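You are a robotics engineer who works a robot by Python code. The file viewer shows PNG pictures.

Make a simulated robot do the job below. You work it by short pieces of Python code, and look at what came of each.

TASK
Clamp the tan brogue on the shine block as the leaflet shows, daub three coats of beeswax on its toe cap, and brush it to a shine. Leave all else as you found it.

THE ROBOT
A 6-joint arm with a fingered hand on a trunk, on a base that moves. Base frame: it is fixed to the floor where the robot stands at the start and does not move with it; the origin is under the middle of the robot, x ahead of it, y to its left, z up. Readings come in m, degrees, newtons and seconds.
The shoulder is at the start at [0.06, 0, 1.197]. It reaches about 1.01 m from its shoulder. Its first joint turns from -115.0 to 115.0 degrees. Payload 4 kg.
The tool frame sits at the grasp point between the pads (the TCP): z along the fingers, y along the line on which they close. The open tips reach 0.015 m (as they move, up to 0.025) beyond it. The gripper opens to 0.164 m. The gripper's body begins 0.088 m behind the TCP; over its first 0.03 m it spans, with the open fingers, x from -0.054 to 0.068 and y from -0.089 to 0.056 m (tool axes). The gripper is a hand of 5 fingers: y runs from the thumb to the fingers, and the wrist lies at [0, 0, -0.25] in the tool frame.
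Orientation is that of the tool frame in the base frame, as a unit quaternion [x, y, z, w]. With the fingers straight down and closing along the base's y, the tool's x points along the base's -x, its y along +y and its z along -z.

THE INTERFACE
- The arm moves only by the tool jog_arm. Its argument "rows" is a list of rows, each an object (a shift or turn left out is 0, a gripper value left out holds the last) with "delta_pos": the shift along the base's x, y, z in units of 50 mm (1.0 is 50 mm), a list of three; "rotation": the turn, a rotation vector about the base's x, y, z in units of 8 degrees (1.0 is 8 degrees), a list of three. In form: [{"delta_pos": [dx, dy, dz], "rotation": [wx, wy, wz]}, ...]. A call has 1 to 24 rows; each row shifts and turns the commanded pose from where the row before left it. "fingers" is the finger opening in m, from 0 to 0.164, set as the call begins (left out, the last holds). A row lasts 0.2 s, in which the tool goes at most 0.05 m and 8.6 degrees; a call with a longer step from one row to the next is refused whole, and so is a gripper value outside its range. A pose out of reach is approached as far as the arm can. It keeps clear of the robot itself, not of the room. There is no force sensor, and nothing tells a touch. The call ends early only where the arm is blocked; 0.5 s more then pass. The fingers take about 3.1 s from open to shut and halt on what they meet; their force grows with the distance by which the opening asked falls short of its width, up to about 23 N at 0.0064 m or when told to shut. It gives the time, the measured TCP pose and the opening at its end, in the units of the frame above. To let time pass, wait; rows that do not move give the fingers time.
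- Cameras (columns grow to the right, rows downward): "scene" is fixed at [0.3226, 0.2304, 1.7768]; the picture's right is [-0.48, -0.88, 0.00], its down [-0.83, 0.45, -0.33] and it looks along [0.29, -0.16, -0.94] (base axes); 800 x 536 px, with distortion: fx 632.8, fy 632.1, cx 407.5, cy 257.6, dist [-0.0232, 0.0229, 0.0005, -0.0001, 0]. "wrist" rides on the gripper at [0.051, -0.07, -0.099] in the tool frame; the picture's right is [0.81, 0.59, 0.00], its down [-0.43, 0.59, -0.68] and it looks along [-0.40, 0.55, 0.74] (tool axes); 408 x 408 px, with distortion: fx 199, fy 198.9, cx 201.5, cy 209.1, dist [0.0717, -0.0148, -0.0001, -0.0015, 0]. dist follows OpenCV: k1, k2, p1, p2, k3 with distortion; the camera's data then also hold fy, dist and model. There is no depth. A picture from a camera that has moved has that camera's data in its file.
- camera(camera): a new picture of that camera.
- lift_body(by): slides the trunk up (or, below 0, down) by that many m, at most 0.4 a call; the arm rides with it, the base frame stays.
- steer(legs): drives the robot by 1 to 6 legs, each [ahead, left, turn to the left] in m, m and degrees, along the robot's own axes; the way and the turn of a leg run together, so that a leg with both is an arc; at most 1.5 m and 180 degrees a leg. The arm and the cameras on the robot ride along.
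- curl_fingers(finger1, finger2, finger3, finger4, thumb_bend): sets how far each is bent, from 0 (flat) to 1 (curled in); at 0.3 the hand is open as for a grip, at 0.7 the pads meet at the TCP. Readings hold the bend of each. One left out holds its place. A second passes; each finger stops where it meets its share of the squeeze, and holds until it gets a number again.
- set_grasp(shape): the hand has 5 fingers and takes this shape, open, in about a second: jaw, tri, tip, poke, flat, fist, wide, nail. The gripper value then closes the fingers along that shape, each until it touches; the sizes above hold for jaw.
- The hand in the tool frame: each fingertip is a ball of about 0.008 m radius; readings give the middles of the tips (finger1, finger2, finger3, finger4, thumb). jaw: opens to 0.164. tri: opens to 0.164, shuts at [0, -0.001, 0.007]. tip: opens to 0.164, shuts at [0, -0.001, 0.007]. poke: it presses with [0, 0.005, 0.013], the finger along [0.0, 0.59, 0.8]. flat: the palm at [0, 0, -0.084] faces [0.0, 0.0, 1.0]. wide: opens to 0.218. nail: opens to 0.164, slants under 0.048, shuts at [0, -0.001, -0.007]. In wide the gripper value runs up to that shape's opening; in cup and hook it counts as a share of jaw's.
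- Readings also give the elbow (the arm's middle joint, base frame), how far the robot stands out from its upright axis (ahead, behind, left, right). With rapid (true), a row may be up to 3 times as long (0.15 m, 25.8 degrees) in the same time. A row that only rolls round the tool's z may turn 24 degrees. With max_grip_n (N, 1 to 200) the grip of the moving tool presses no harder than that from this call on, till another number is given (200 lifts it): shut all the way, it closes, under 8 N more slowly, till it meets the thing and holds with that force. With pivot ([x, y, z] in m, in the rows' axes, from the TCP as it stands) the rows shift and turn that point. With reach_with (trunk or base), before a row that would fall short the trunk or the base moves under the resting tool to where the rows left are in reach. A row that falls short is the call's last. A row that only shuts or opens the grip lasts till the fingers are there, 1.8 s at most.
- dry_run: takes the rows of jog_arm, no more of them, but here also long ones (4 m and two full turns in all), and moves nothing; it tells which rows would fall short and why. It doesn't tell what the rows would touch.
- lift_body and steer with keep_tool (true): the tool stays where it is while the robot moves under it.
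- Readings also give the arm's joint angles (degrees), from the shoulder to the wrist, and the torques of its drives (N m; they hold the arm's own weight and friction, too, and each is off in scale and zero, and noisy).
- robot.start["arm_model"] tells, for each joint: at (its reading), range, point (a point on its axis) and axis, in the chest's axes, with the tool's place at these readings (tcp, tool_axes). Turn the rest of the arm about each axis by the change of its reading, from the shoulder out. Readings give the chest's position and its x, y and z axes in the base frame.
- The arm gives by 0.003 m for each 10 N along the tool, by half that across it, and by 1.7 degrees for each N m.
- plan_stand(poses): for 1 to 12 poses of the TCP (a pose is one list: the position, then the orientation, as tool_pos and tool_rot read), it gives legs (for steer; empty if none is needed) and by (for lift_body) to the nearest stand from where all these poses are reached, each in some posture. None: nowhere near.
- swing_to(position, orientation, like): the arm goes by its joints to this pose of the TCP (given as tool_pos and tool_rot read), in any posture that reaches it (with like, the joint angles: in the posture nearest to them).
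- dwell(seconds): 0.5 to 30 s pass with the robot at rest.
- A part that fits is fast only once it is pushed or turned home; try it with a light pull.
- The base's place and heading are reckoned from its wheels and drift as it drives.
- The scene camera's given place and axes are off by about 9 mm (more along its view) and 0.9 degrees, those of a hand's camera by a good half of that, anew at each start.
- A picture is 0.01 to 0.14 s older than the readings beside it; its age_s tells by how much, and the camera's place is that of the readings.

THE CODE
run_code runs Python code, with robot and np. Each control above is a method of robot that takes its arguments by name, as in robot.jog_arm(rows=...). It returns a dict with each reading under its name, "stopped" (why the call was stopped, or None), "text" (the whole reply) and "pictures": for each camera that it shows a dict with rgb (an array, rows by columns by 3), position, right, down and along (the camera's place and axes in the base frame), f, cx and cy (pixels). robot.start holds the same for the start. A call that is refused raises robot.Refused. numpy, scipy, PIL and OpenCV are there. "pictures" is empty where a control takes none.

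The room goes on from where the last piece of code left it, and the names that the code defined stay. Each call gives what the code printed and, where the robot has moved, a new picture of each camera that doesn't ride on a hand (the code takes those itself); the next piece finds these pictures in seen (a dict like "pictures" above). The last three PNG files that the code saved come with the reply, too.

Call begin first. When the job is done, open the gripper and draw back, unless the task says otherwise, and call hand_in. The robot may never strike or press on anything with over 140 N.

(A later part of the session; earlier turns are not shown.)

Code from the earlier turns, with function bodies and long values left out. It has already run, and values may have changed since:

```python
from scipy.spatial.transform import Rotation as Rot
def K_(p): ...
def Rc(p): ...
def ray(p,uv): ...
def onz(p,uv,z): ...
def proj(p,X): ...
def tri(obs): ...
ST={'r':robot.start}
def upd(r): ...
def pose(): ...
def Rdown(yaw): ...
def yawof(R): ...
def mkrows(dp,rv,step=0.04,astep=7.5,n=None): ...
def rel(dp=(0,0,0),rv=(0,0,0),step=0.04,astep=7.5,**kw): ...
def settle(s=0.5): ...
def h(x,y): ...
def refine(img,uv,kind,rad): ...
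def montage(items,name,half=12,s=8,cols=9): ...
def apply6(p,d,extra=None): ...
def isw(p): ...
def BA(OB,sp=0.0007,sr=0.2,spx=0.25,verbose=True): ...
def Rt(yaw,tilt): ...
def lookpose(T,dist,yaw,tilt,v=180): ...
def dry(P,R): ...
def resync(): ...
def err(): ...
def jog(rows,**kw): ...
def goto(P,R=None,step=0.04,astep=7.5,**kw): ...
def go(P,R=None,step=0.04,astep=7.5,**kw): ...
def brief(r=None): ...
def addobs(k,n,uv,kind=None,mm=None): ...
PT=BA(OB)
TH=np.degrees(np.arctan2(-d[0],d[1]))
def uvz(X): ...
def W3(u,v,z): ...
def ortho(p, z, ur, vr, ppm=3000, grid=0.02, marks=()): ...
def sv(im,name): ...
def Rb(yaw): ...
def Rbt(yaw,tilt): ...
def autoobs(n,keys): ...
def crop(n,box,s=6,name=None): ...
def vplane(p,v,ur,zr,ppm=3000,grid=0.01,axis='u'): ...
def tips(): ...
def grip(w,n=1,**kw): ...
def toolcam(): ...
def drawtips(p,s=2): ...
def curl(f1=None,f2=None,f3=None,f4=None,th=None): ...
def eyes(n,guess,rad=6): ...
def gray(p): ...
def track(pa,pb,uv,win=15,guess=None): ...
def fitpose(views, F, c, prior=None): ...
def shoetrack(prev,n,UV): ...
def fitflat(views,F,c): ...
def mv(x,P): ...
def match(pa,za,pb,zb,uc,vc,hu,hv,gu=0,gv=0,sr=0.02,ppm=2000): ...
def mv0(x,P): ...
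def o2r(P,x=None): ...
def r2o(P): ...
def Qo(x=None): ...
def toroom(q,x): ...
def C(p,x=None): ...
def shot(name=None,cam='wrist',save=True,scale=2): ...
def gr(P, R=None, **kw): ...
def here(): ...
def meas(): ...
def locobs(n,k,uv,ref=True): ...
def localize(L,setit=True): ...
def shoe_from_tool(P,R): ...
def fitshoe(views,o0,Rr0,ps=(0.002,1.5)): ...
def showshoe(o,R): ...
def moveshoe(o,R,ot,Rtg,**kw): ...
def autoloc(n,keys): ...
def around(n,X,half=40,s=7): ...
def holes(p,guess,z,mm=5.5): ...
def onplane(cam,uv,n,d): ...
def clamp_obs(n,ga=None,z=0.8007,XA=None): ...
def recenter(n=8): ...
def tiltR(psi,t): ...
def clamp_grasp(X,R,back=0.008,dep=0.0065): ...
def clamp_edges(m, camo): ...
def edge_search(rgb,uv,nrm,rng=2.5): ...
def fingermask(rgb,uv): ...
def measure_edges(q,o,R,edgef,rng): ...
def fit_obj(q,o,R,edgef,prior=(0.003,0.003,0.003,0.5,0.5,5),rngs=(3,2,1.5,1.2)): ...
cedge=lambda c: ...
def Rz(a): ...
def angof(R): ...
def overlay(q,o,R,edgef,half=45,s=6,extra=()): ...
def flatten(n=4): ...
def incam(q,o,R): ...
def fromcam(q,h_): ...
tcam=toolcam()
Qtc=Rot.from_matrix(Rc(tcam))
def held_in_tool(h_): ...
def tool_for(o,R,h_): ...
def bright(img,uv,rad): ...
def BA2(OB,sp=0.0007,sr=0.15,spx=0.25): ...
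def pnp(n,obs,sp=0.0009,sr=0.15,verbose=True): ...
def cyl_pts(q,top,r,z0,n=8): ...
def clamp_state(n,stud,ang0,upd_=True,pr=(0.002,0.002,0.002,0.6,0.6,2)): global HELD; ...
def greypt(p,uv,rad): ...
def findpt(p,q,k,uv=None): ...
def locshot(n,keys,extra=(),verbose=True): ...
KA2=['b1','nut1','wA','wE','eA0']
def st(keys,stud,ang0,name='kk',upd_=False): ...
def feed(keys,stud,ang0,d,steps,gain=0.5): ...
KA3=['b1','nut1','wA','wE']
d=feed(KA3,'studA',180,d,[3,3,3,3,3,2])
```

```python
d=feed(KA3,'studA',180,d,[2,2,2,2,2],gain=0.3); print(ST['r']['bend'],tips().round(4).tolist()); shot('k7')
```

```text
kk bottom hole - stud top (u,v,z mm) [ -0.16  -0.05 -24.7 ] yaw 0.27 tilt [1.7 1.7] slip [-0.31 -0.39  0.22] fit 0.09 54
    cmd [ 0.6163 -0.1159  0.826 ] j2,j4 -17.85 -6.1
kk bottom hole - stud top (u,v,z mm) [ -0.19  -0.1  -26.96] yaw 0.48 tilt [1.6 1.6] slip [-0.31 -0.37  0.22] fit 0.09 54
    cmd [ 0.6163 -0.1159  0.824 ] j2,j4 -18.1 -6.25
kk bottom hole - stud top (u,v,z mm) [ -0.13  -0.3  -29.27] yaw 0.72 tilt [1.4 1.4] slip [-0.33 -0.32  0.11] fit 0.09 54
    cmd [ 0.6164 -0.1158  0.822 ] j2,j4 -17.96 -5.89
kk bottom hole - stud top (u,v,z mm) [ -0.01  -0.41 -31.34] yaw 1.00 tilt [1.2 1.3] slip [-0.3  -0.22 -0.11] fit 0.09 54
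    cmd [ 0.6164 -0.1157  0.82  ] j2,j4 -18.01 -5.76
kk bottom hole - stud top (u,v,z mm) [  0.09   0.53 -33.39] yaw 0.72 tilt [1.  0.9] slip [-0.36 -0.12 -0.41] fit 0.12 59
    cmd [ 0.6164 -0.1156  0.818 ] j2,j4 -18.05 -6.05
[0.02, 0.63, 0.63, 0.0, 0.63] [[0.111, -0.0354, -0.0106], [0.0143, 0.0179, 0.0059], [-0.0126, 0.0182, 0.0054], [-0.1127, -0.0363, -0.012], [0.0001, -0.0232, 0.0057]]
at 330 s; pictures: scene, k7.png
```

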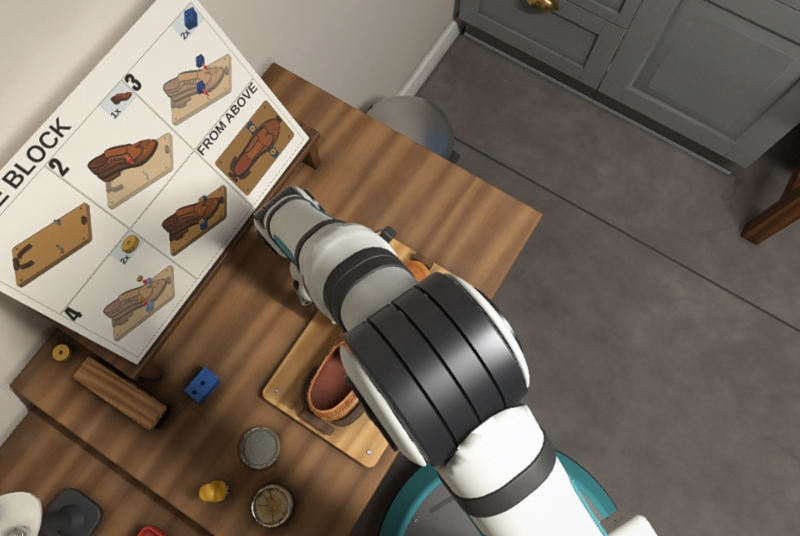

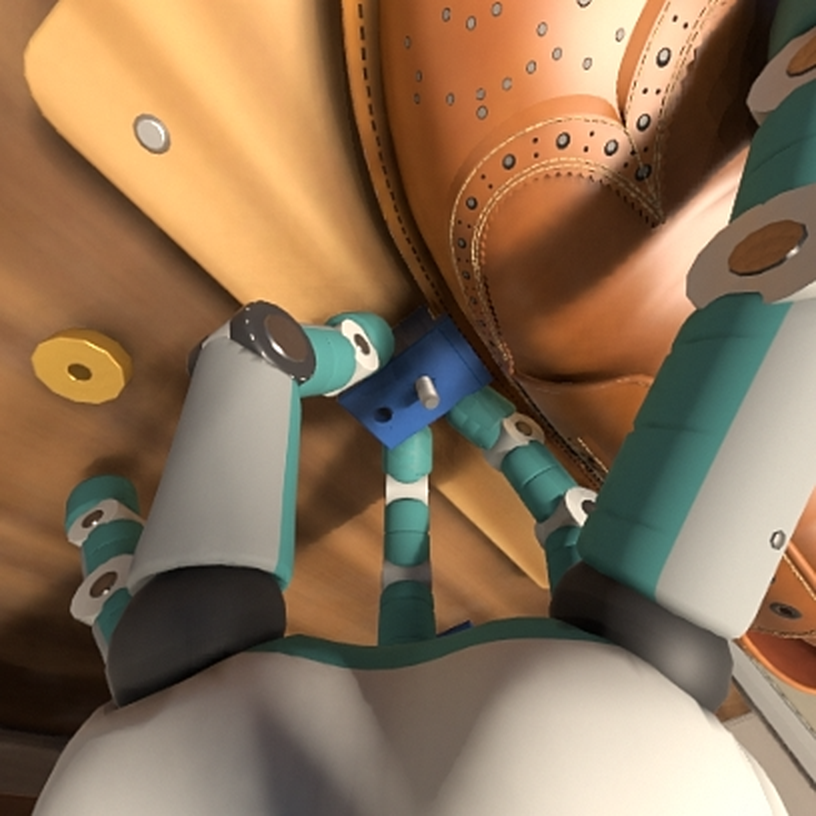

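```python
d=feed(KA3,'studA',180,d,[1.5,1.5,1.5,1.5],gain=0.2); print(ST['r']['bend'],tips().round(4).tolist()); shot('k8')
```

```text
kk bottom hole - stud top (u,v,z mm) [  0.04   0.36 -34.  ] yaw 0.93 tilt [1.  0.9] slip [-0.43 -0.06 -0.06] fit 0.09 56
    cmd [ 0.6164 -0.1157  0.8165] j2,j4 -16.54 -5.75
kk bottom hole - stud top (u,v,z mm) [  0.02   0.32 -33.96] yaw 0.97 tilt [0.9 0.9] slip [-0.61 -0.01  0.29] fit 0.10 60
    cmd [ 0.6164 -0.1158  0.815 ] j2,j4 -15.5 -5.53
kk bottom hole - stud top (u,v,z mm) [  0.03   0.32 -33.95] yaw 1.07 tilt [0.8 0.9] slip [-0.61 -0.21  0.53] fit 0.13 57
    cmd [ 0.6164 -0.1159  0.8135] j2,j4 -14.79 -4.28
kk bottom hole - stud top (u,v,z mm) [  0.07   0.45 -34.12] yaw 1.05 tilt [0.8 0.9] slip [-0.66 -0.09  0.62] fit 0.13 63
    cmd [ 0.6164 -0.1159  0.812 ] j2,j4 -13.86 -3.94
[0.0, 0.63, 0.64, 0.0, 0.62] [[0.1119, -0.0364, -0.0107], [0.0143, 0.0179, 0.0059], [-0.0119, 0.0181, 0.0048], [-0.1127, -0.0363, -0.012], [-0.0003, -0.0219, 0.0058]]
at 334 s; pictures: scene, k8.png
```

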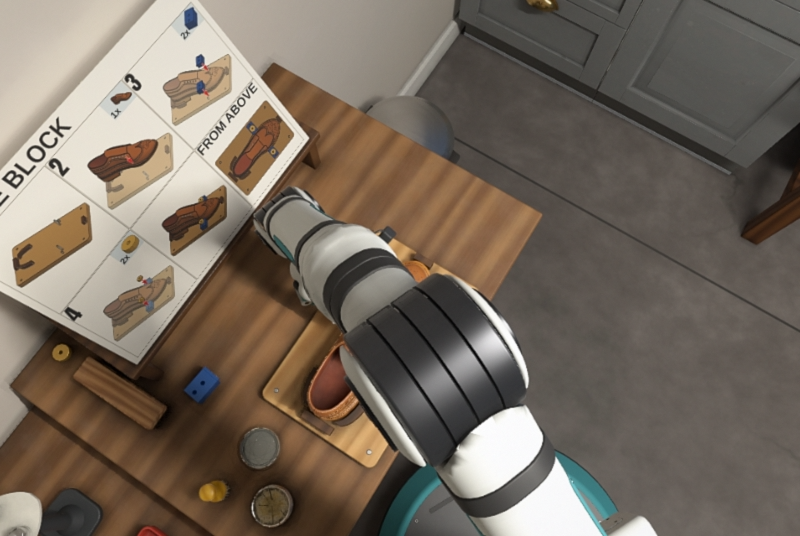

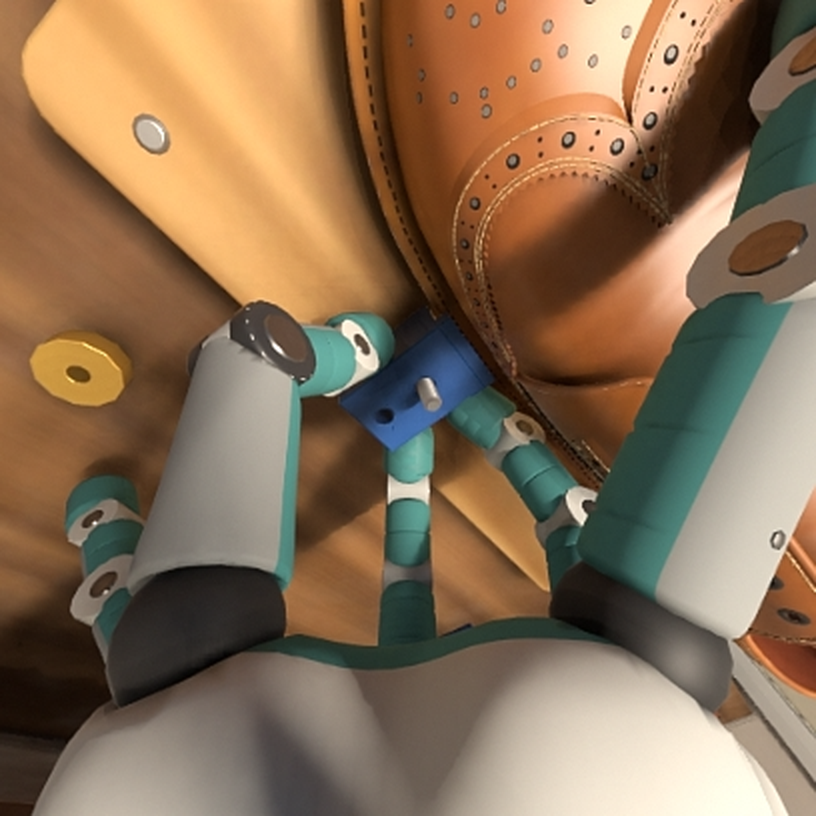

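```python
ZB=0.798; ZT=0.7797
rel((0,0,0.005),step=0.003); grip(0.042); settle(); shot('k9',save=False)
rel(W3(0.003,0,0.02),step=0.005); rel(W3(0.02,0,0.06),step=0.015); settle(); shot('k10')
q=locshot('k10',['b1','nut1','wA','wE','eA0']); o,R,e,m=fit_obj(q,W3(0.6064,-0.1185,0.819),Rz(180+TH),cedge,prior=(0.002,0.002,0.002,1,1,3)); print(uvz(o),angof(R),uvz(R.apply([0,0,1])),e,m)
gr(W3(0.66,-0.05,0.97),Rb(-45),step=0.02); gr(W3(0.67,0.12,0.95),Rb(-95),step=0.025); gr(W3(0.68,0.125,0.89),step=0.015); brief(); shot('m1')
```

```text
pnp [ 0.1 -0.9  0.4] [-0.01  0.04  0.02] res [0.11 0.1  0.1  0.18 0.43]
[ 0.6068 -0.1185  0.8191] -178.2516551750911 [0.0223 0.0084 0.9997] 0.09355637669642183 89
t 346.6 pos [0.5362 0.4334 0.8886] yaw -66.5 err [-1.7 -1.2 -1.4] [ 0.1  0.1 -0. ] w 0.0421 j [-30.1, 42.5, 0.0, 98.6, 0.2, 38.8, 6.7]
at 347 s; pictures: scene, k10.png, m1.png
```

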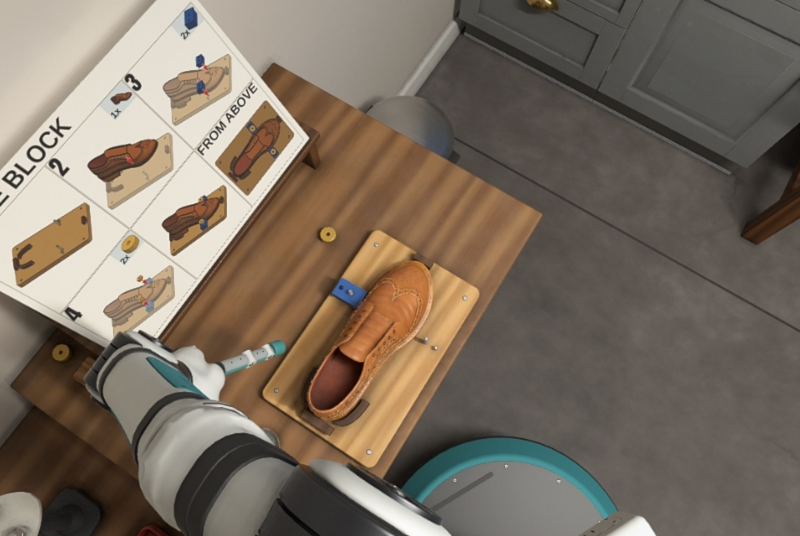

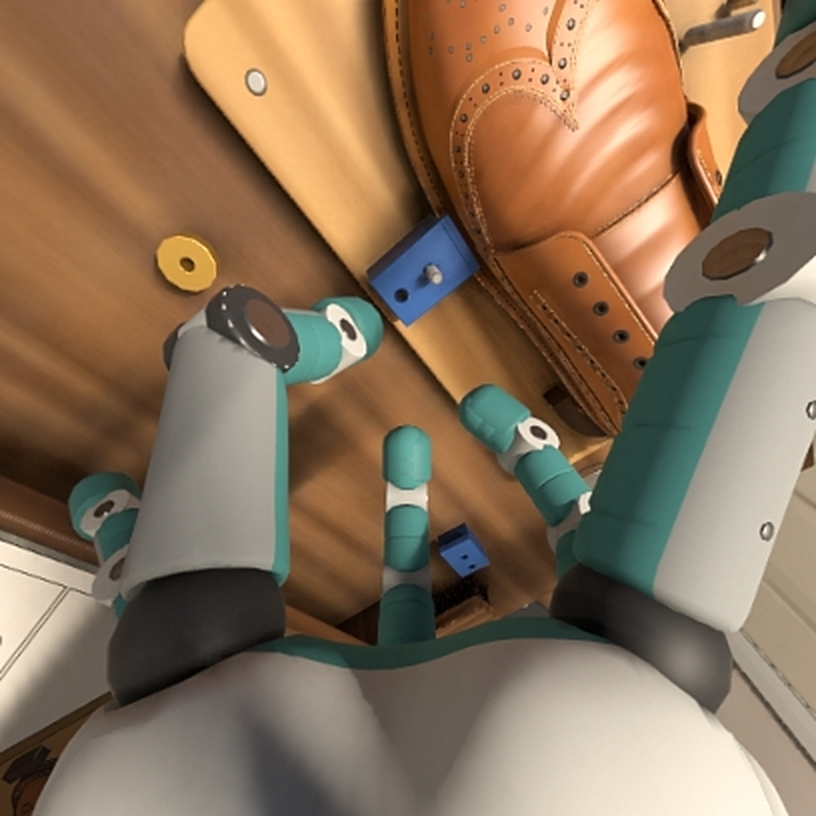

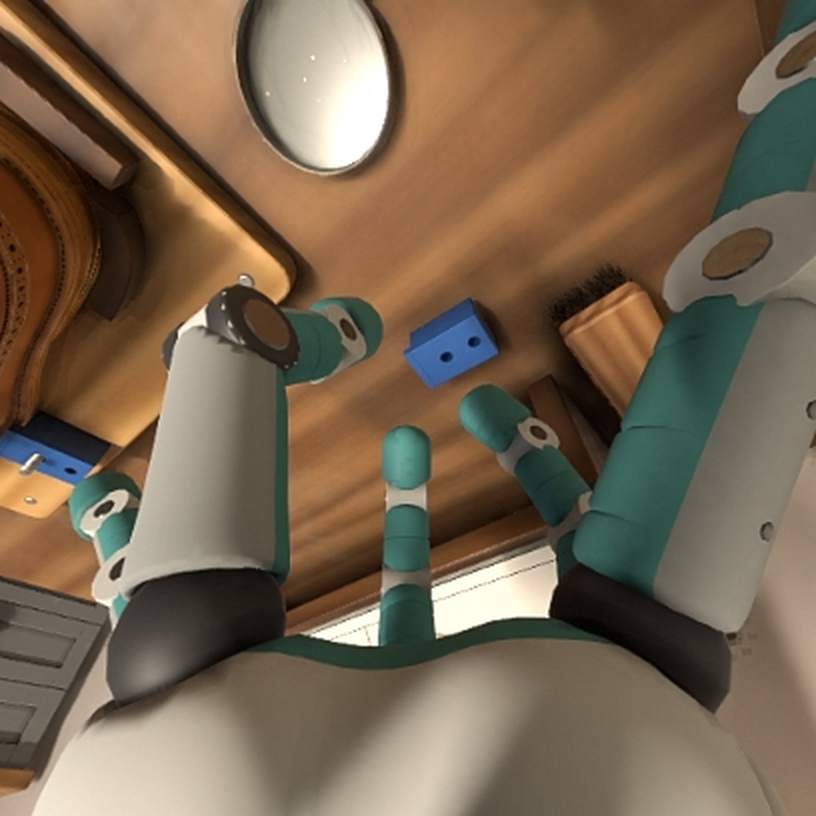

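```python
q=C('m1'); X=onz(q,[h(474,341),h(446,356)],0.8007); dd=uvz(X[1]-X[0]); a=np.degrees(np.arctan2(dd[1],dd[0]))
o2c,R2c,e,m=fit_obj(q,X[1],Rz(a+TH),cedge,prior=(0.003,0.003,0.0007,0.2,0.2,5)); print(uvz(o2c),angof(R2c),e,m)
print('leg',uvz(onz(q,[h(552,375),h(528,384)],ZT)))
print('leg scene',uvz(onz(C('S0'),[(163,372),(155,381)],ZT)))
X,e=tri([(q,h(562,327)),(C('S0'),(167,408))]); print('brush corner',uvz(X),e)
X,e=tri([(q,h(636,288)),(C('S0'),(151,430))]); print('brush corner',uvz(X),e)
X,e=tri([(C('a5'),h(577,548)),(C('l1'),((1223-169)/3,(1223-1000)/3))]); print('ledge corner',uvz(X),e)
sv(np.hstack([crop('m1',(250,110,370,230),6),crop('S0',(50,335,180,455),6)]),'o')
```

```text
[0.7241 0.1174 0.8001] -96.2730865269803 0.08239692568591929 111
leg [[0.7943 0.1551 0.7797]
 [0.7907 0.1394 0.7797]]
leg scene [[0.7931 0.14   0.7797]
 [0.7949 0.1577 0.7797]]
brush corner [0.742  0.1766 0.8107] [array([-0.637 ,  0.0712]), array([-0.3842,  0.2088])]
brush corner [0.7376 0.2113 0.8218] [array([ 0.8793, -0.4062]), array([ 0.3449, -0.389 ])]
ledge corner [0.7957 0.1702 0.8728] [array([1.1606, 1.1447]), array([-0.7684, -1.3903])]
at 347 s; pictures: o.png
```

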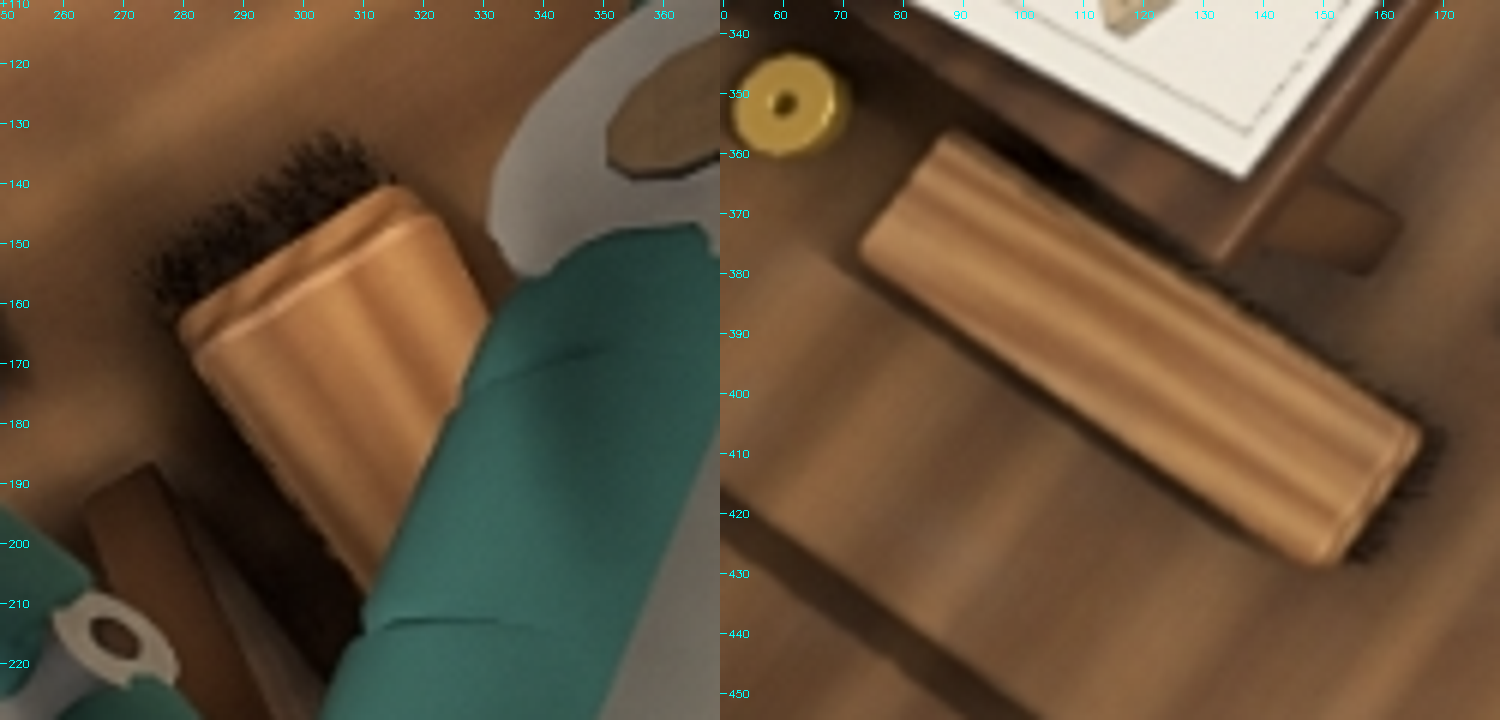

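```python
def clampX(o,R): return np.array([o+R.apply([-0.018,0,0]),o])
Rg=tiltR(angof(R2c),-12); X=clampX(np.r_[o2c[:2],0.8007],R2c); G=clamp_grasp(X,Rg); print(uvz(G))
gr(G+W3(-0.015,0,0.045),Rg,step=0.01,astep=4); gr(G+W3(-0.003,0,0.022),Rg,step=0.005); brief(); shot('m2')
q=C('m2'); o,R,e,m=fit_obj(q,X[1],R2c,cedge,prior=(0.003,0.003,0.0015,0.2,0.2,5)); print(uvz(o),angof(R),e,m)
def toolpose_from_cam(q):
    Q=Rot.from_matrix(Rc(q)); Rtl=Q*Qtc.inv(); return q['position']-Rtl.apply(tcam['position']),Rtl
Pt,Rtl=toolpose_from_cam(q); G2=clamp_grasp(clampX(o,R),Rg); dlt=G2-Pt; print('to go',uvz(dlt)*1000, 'by cmd',uvz(G-here()[0])*1000)
```

```text
[0.7271 0.1264 0.8   ]
t 351.1 pos [0.5751 0.4584 0.8221] yaw -67.9 err [-0.8  1.5  0.1] [-0.1  0.  -0.1] w 0.0421 j [-35.1, 57.3, 0.0, 83.0, -17.0, 43.6, 25.9] 
[0.7237 0.1173 0.8014] -96.18113283029668 0.08786303972841099 101
to go [  2.991   -0.5293 -22.1148] by cmd [  3.   0. -22.]
at 351 s; pictures: scene, m2.png
```

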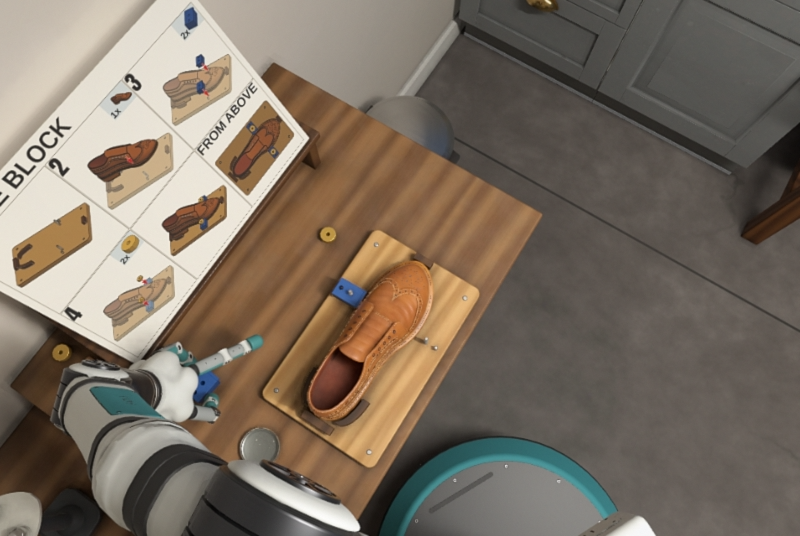

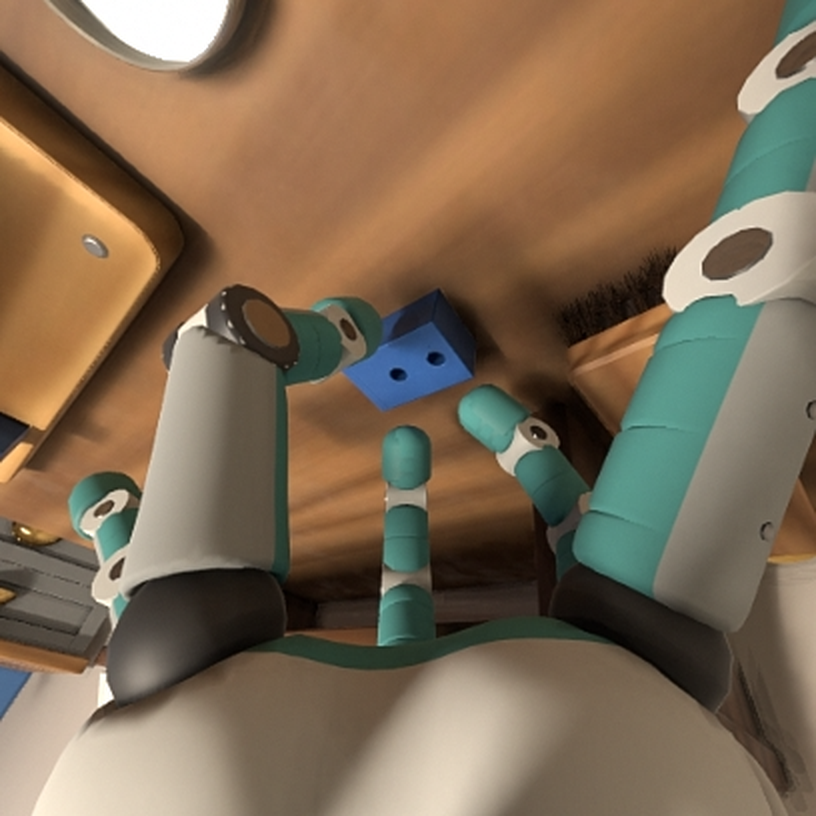

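```python
rel(W3(0.003,-0.0005,-0.006),step=0.003); rel((0,0,-0.0155),step=0.003); settle(); brief(); shot('m3',save=False)
q=C('m3'); o,R,e,m=fit_obj(q,o,R,cedge,prior=(0.003,0.003,0.0015,0.2,0.2,5)); Pt,Rtl=toolpose_from_cam(q); print('off',uvz(clamp_grasp(clampX(o,R),Rg)-Pt)*1000,angof(R),ST['r']['bend'])
grip(0.027,max_grip_n=12); print(ST['r']['width'],ST['r']['bend'])
shot('m4',save=False); o,R,e,m=fit_obj(C('m4'),o,R,cedge,prior=(0.003,0.003,0.002,1,1,5)); print(uvz(o),angof(R),uvz(R.apply([0,0,1])),e,m); HELD=incam(C('m4'),o,R)
rel(W3(-0.004,0,0.010),step=0.004); rel(W3(-0.03,-0.02,0.025),step=0.008); settle(); flatten()
shot('m5'); q=C('m5'); o0,R0=fromcam(q,HELD); o,R,e,m=fit_obj(q,o0,R0,cedge,prior=(0.003,0.003,0.002,2,2,5)); print(uvz(o-o0)*1000,angof(R),uvz(R.apply([0,0,1])),e,m); HELD=incam(q,o,R)
sv(overlay(q,o,R,cedge,55),'o'); print(held_in_tool(HELD)[0])
```

```text
t 354.2 pos [0.5778 0.458  0.7999] yaw -67.9 err [-1.   0.1 -0.6] [-0.2  0.1 -0.2] w 0.041 j [-35.0, 60.1, 0.0, 81.2, -17.4, 42.7, 26.3] 
off [ 0.08    0.6486 -0.765 ] -95.93108351164872 [0.0, 0.6, 0.6, 0.0, 0.6]
0.0331 [0.1, 0.63, 0.64, 0.15, 0.62]
[0.7227 0.1183 0.8028] -96.0957140237918 [-0.0081 -0.0053  1.    ] 0.11195080255496555 85
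bend [0.0, 0.64, 0.64, 0.07, 0.62]
[ 0.2113 -0.5809 -0.8991] -95.39978906313343 [-0.008   0.015   0.9999] 0.0828270001478671 86
[-0.0083 -0.0031  0.0011]
at 362 s; pictures: scene, m5.png, o.png
```

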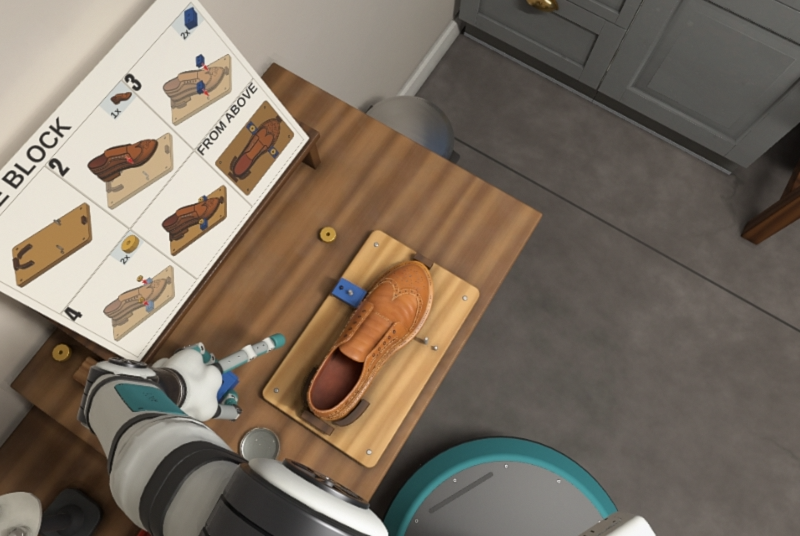

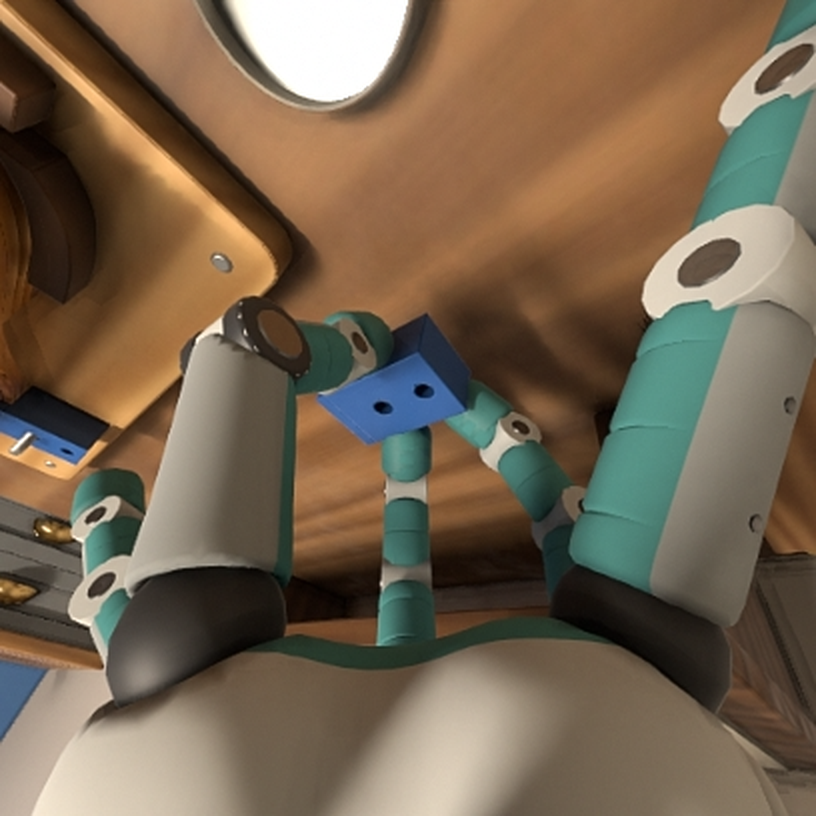

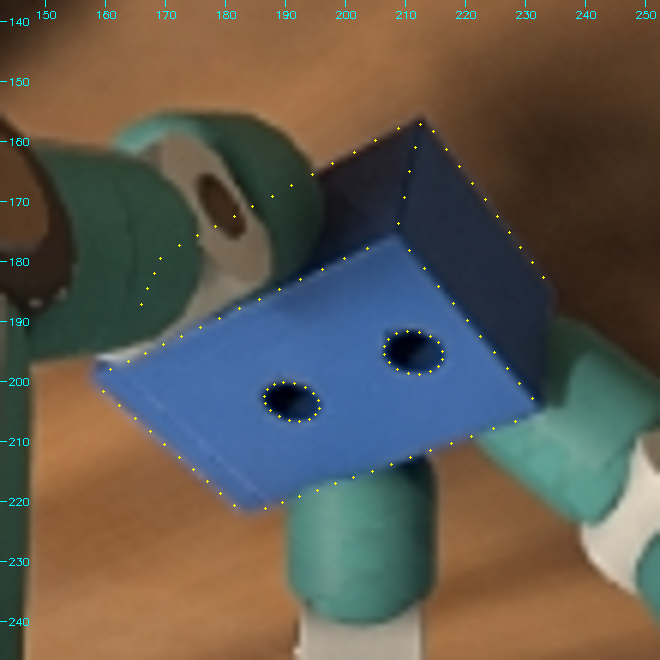

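```python
flatten(2)
P,R=tool_for(W3(0.4674,-0.1185,0.832+0.021+0.06),Rz(TH),HELD); print(uvz(P),uvz(R.apply([0,0,1])))
gr(W3(0.67,0.09,0.98),step=0.02); gr(np.r_[P[:2],0.98],R,step=0.025,astep=7); gr(P,R,step=0.012); brief(); shot('n1')
gr(P-[0,0,0.025],R,step=0.005); brief(); shot('n2'); print(ST['r']['bend'])
```

```text
bend [0.0, 0.64, 0.64, 0.07, 0.62]
[ 0.4591 -0.1153  0.9124] [ 0.1945 -0.0147 -0.9808]
t 372.5 pos [0.4578 0.1202 0.9129] yaw 27.8 err [-0.9  2.2  0.5] [0.4 0.1 0.1] w 0.1015 j [9.1, 20.6, 0.0, 136.0, 24.5, 15.5, -149.8] 
t 374.5 pos [0.4573 0.119  0.8885] yaw 27.8 err [-1.4  1.   1.1] [0.4 0.1 0.1] w 0.1015 j [9.3, 24.8, 0.0, 135.4, 31.5, 12.3, -157.1] 
[0.0, 0.64, 0.64, 0.07, 0.62]
at 374 s; pictures: scene, n1.png, n2.png
```

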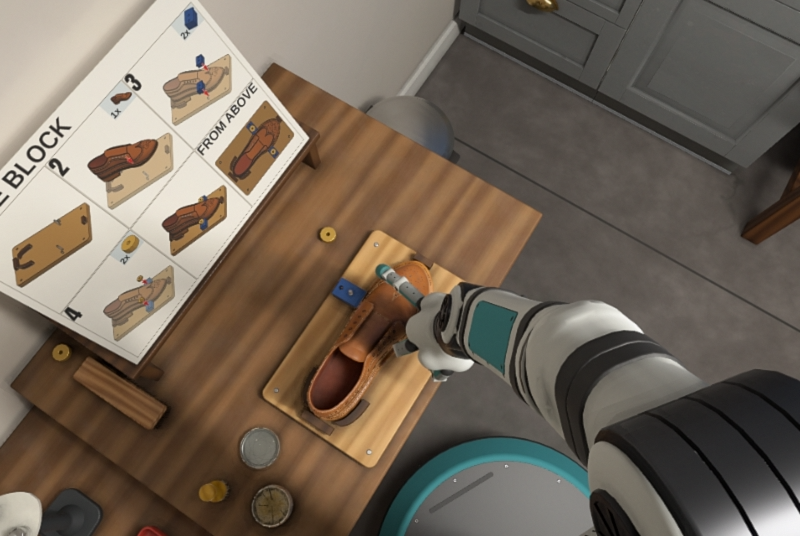

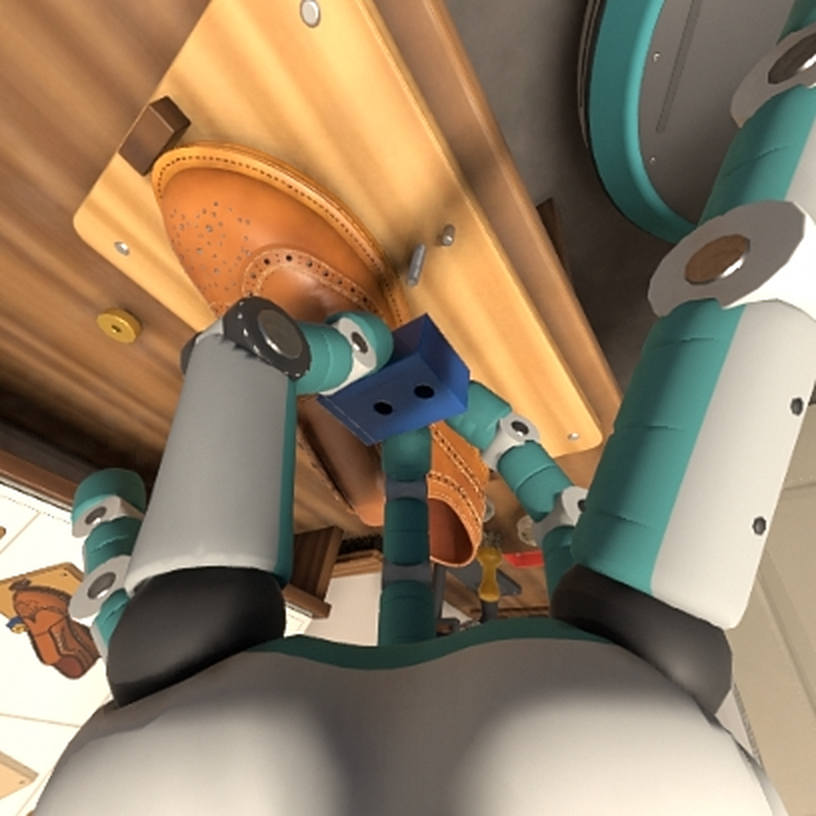

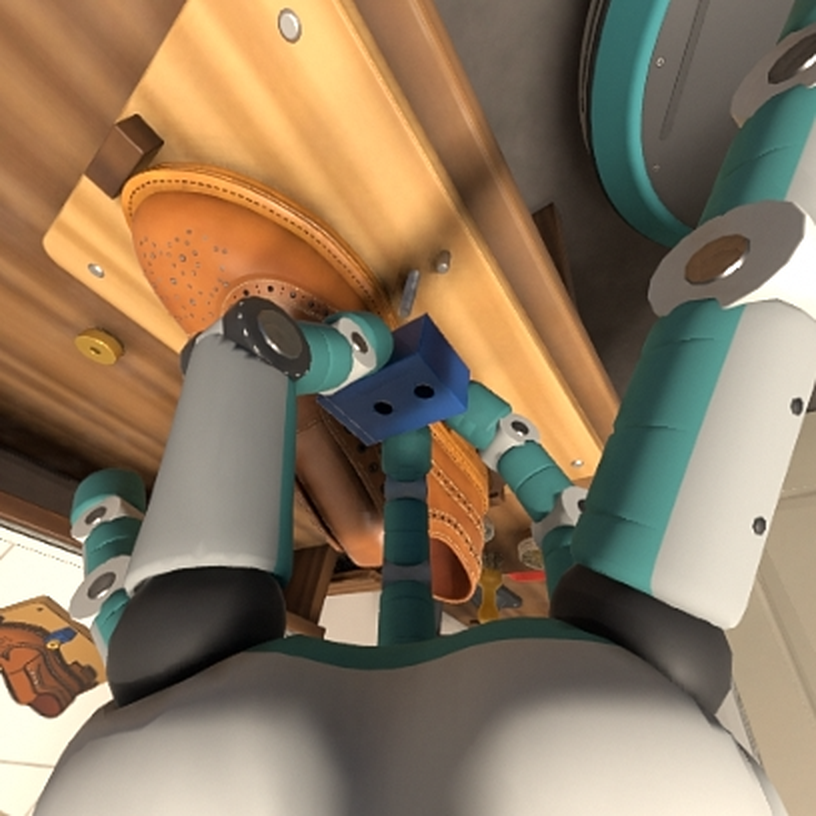

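```python
rel((0,0,0.015),step=0.005)
r=upd(robot.lift_body(by=-0.13,keep_tool=True)); print(r['stopped'],r['trunk travel left (down, up)']); settle(); brief()
rel((0,0,-0.015),step=0.005); settle(); brief(); shot('n3',save=False)
KB=['b1','b2','b3','nut1']
ims=[]
for n in ['n2','n3']:
    q=locshot(n,KB); d,o,R=clamp_state(n,'studB',0,upd_=False); ims.append(overlay(q,o,R,cedge,66,6,extra=cyl_pts(q,PT['studB'],0.003,ZB,4)+cyl_pts(q,PT['pinB'],0.003,ZB,2)))
sv(np.hstack(ims),'o')
```

```text
None [-0.595, 0.395]
t 378.4 pos [0.4582 0.1193 0.9044] yaw 27.8 err [-0.5  1.3  2. ] [0.4 0.1 0.1] w 0.1015 j [9.2, 2.7, 0.0, 134.6, 11.5, 33.9, -135.7] 
t 379.8 pos [0.4583 0.1187 0.8882] yaw 27.8 err [-0.4  0.7  0.8] [0.4 0.1 0.1] w 0.1015 j [9.3, 4.7, 0.0, 135.2, 12.3, 31.4, -136.7] 
 pnp [ 1.3  0.3 -0.9] [ 0.07  0.08 -0.04] res [0.22 0.14 0.49 0.1 ]
n2 bottom hole - stud top (u,v,z mm) [-0.99  1.45 36.74] yaw 0.35 tilt [0.1 0.1] slip [-0.2  -0.09  0.51] fit 0.13 78
 pnp [ 1.2  0.4 -1. ] [ 0.04  0.05 -0.04] res [0.16 0.09 0.33 0.04]
n3 bottom hole - stud top (u,v,z mm) [-0.46  1.33 37.21] yaw 0.19 tilt [0.1 0.2] slip [-0.16 -0.12  0.53] fit 0.13 78
at 380 s; pictures: scene, o.png
```

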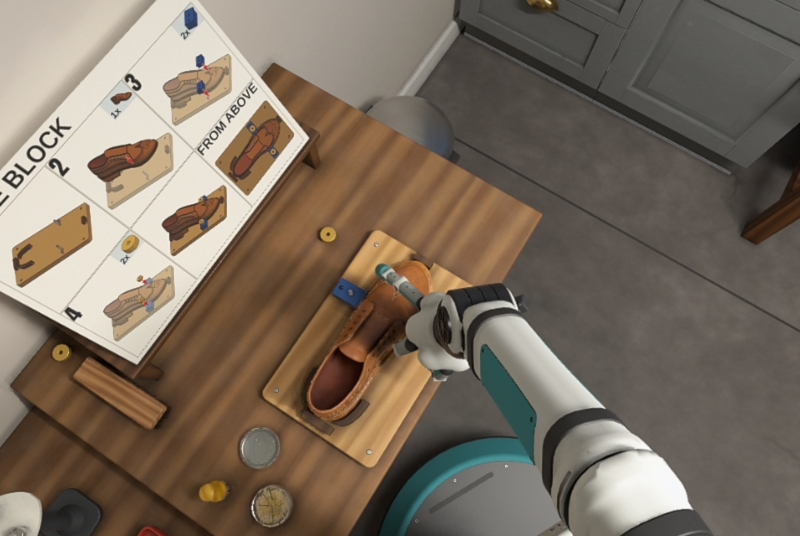

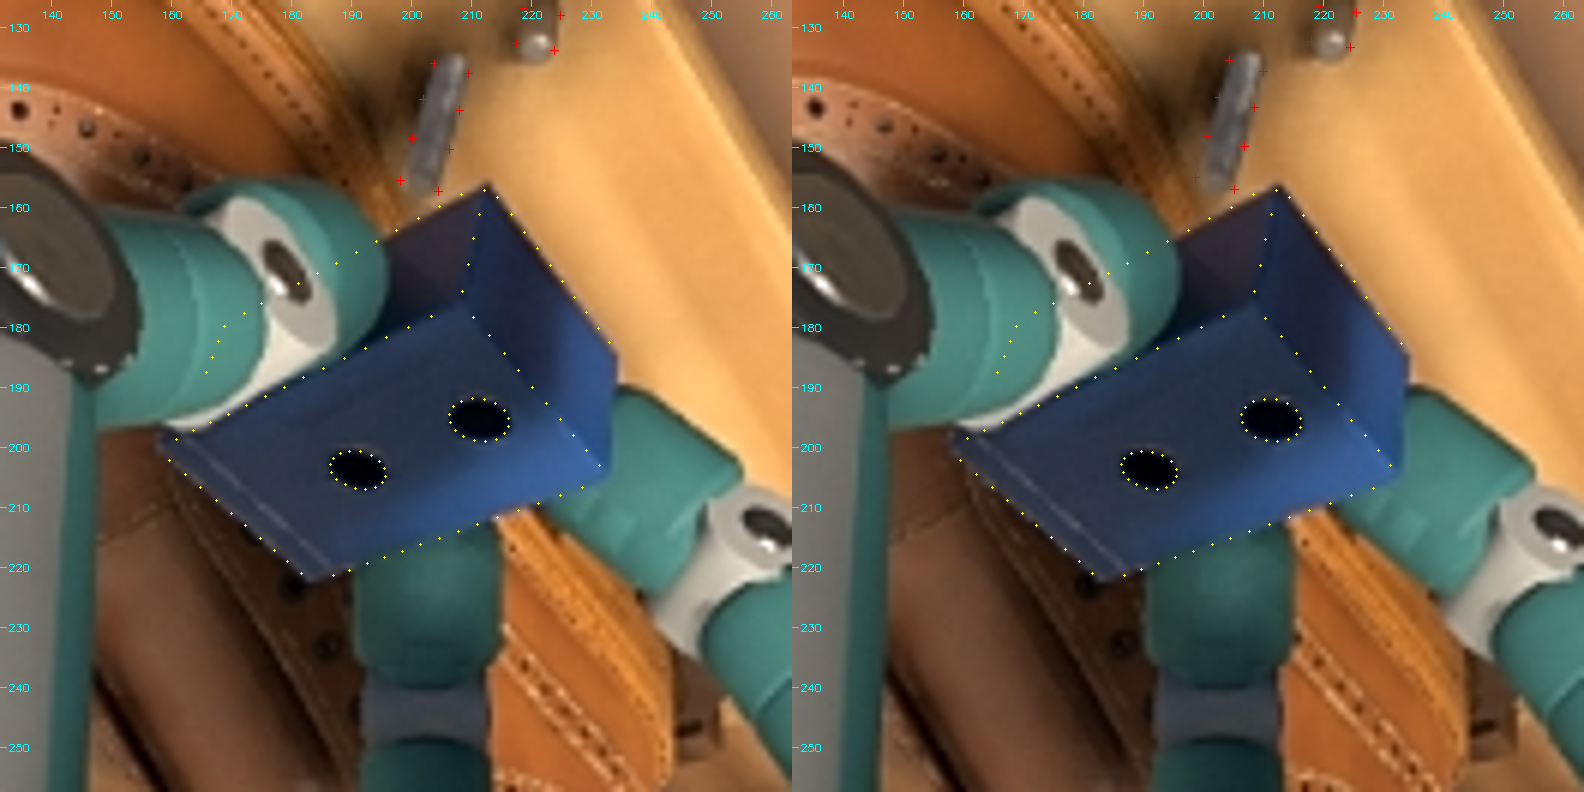

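```python
rel(W3(0.0005,-0.0013,-0.018),step=0.004); settle(); d=st(KB,'studB',0)
rel(W3(-d[0]/1000,-d[1]/1000,-(d[2]-6)/1000),step=0.003); settle(); d=st(KB,'studB',0)
rel(W3(-0.7*d[0]/1000,-0.7*d[1]/1000,-(d[2]-2.5)/1000),step=0.002); settle(); d=st(KB,'studB',0)
for i in range(3):
    if np.hypot(d[0],d[1])<0.25: break
    rel(W3(-0.8*d[0]/1000,-0.8*d[1]/1000,0)); settle(); d=st(KB,'studB',0)
d=feed(KB,'studB',0,d,[1.2,1.2,1.2,1.2,1.2,1.2]); shot('n4')
```

```text
kk bottom hole - stud top (u,v,z mm) [ 0.94 -0.46 19.17] yaw 0.46 tilt [0.1 0.2] slip [-0.17 -0.12  0.55] fit 0.15 76
    cmd [ 0.4596 -0.1166  0.8694] j2,j4 -8.92 -5.37
kk bottom hole - stud top (u,v,z mm) [-1.07  1.76  6.67] yaw 0.18 tilt [ 0.  -0.2] slip [-0.06 -0.03  0.41] fit 0.17 78
    cmd [ 0.4586 -0.1161  0.8563] j2,j4 -9.01 -5.27
kk bottom hole - stud top (u,v,z mm) [0.35 0.43 1.77] yaw 0.31 tilt [ 0.1 -0.2] slip [-0.07 -0.03  0.44] fit 0.15 78
    cmd [ 0.4594 -0.1174  0.8521] j2,j4 -8.74 -5.37
kk bottom hole - stud top (u,v,z mm) [ 0.36 -0.1   0.91] yaw 0.41 tilt [ 0.  -0.1] slip [-0.17 -0.12  0.56] fit 0.15 78
    cmd [ 0.4591 -0.1177  0.8521] j2,j4 -8.99 -4.99
kk bottom hole - stud top (u,v,z mm) [-0.83 -0.69  0.32] yaw 0.42 tilt [ 0. -0.] slip [-0.13 -0.09  0.52] fit 0.15 78
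    cmd [ 0.4588 -0.1176  0.8521] j2,j4 -9.17 -4.61
kk bottom hole - stud top (u,v,z mm) [-0.62  0.6   0.85] yaw 0.39 tilt [ 0.1 -0.1] slip [-0.08 -0.03  0.46] fit 0.15 78
    cmd [ 0.4595 -0.1171  0.8521] j2,j4 -8.93 -5.19
kk bottom hole - stud top (u,v,z mm) [-0.33  0.11 -0.29] yaw 0.46 tilt [-0.  -0.2] slip [-0.03  0.05  0.39] fit 0.16 78
    cmd [ 0.4598 -0.1174  0.8509] j2,j4 -9.01 -4.95
kk bottom hole - stud top (u,v,z mm) [ 0.   -0.34 -1.08] yaw 0.22 tilt [0.2 0. ] slip [-0.04 -0.05  0.41] fit 0.14 77
    cmd [ 0.4599 -0.1174  0.8497] j2,j4 -9.14 -4.81
kk bottom hole - stud top (u,v,z mm) [ 0.38  0.25 -2.27] yaw 0.21 tilt [0.1 0.4] slip [-0.19 -0.24  0.6 ] fit 0.15 77
    cmd [ 0.4599 -0.1172  0.8485] j2,j4 -9.11 -5.13
kk bottom hole - stud top (u,v,z mm) [ 0.53 -0.44 -3.53] yaw 0.19 tilt [0.1 0.5] slip [-0.24 -0.29  0.65] fit 0.15 78
    cmd [ 0.4598 -0.1174  0.8473] j2,j4 -9.12 -4.72
kk bottom hole - stud top (u,v,z mm) [ 0.19  0.09 -4.54] yaw 0.21 tilt [0.  0.4] slip [-0.21 -0.23  0.6 ] fit 0.13 77
    cmd [ 0.4595 -0.1171  0.8461] j2,j4 -9.13 -4.98
kk bottom hole - stud top (u,v,z mm) [-0.36  0.14 -5.6 ] yaw 0.26 tilt [0.2 0.6] slip [-0.27 -0.33  0.71] fit 0.16 77
    cmd [ 0.4594 -0.1172  0.8449] j2,j4 -9.01 -4.88
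at 394 s; pictures: scene, n4.png
```

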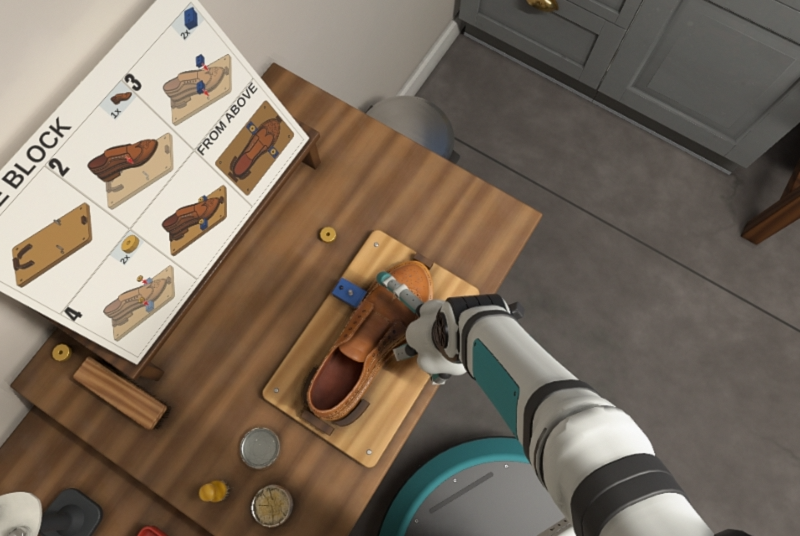

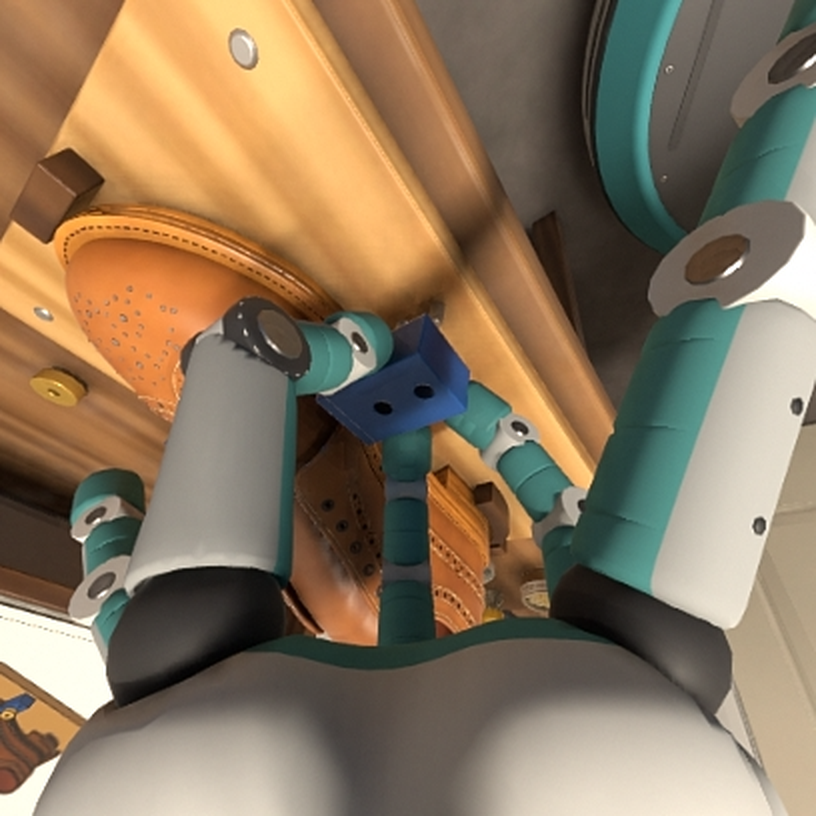

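```python
KB2=['b1','b2','nut1']
d=feed(KB2,'studB',0,d,[3,3,3,3,3,2,2,2,2],gain=0.25); print(ST['r']['bend']); shot('n5')
```

```text
kk bottom hole - stud top (u,v,z mm) [-0.32 -0.27 -7.99] yaw 0.23 tilt [0.2 0.5] slip [-0.22 -0.28  0.67] fit 0.15 77
    cmd [ 0.4595 -0.1172  0.8419] j2,j4 -9.13 -4.63
kk bottom hole - stud top (u,v,z mm) [ -0.03  -0.52 -11.76] yaw 0.17 tilt [-0.   0.9] slip [-0.31 -0.36  0.84] fit 0.20 76
    cmd [ 0.4596 -0.1172  0.8389] j2,j4 -9.05 -4.95
kk bottom hole - stud top (u,v,z mm) [ -0.45   0.02 -15.  ] yaw 0.39 tilt [0.3 0.7] slip [-0.24 -0.23  0.65] fit 0.17 77
    cmd [ 0.4596 -0.117   0.8359] j2,j4 -9.5 -4.5
kk bottom hole - stud top (u,v,z mm) [  0.86   0.34 -19.05] yaw 0.07 tilt [-0.1  0.7] slip [-0.31 -0.81  0.94] fit 0.18 77
    cmd [ 0.4597 -0.117   0.8329] j2,j4 -8.91 -3.29
kk bottom hole - stud top (u,v,z mm) [  0.21   0.95 -21.88] yaw 0.27 tilt [-0.1  0.4] slip [ 0.04 -0.44  0.42] fit 0.21 76
    cmd [ 0.4595 -0.1171  0.8299] j2,j4 -8.94 -3.46
kk bottom hole - stud top (u,v,z mm) [ -0.77   0.49 -22.61] yaw -0.04 tilt [1.1 0.4] slip [ 0.09 -0.88  0.59] fit 0.18 76
    cmd [ 0.4594 -0.1174  0.8279] j2,j4 -8.69 -3.09
kk bottom hole - stud top (u,v,z mm) [  0.43   0.86 -25.23] yaw 0.78 tilt [0.5 0.2] slip [ 0.12 -0.28  0.26] fit 0.18 76
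    cmd [ 0.4596 -0.1175  0.8259] j2,j4 -9.38 -3.98
Traceback (most recent call last):
  File "code62", line 13, in locshot
    with np.errstate(all='ignore'): uv=findpt(SH[n],q,k)
                                       ~~~~~~^^^^^^^^^^^
  File "code62", line 7, in findpt
    return _findpt0(p,q,k,uv)
  File "code58", line 8, in findpt
    return refine(sub,uv-[x0,y0],kind,max(3,pxmm*(7.5 if kind=='grey' else 5.5)))+[x0,y0]
           ~~~~~~^^^^^^^^^^^^^^^^^^^^^^^^^^^^^^^^^^^^^^^^^^^^^^^^^^^^^^^^^^^^^^^^
  File "code9", line 20, in refine
    bg=np.median(f[ring]); pk=np.percentile(f[m],97)
                              ~~~~~~~~~~~~~^^^^^^^^^
IndexError: index -1 is out of bounds for axis 0 with size 0
at 403 s; pictures: scene
```

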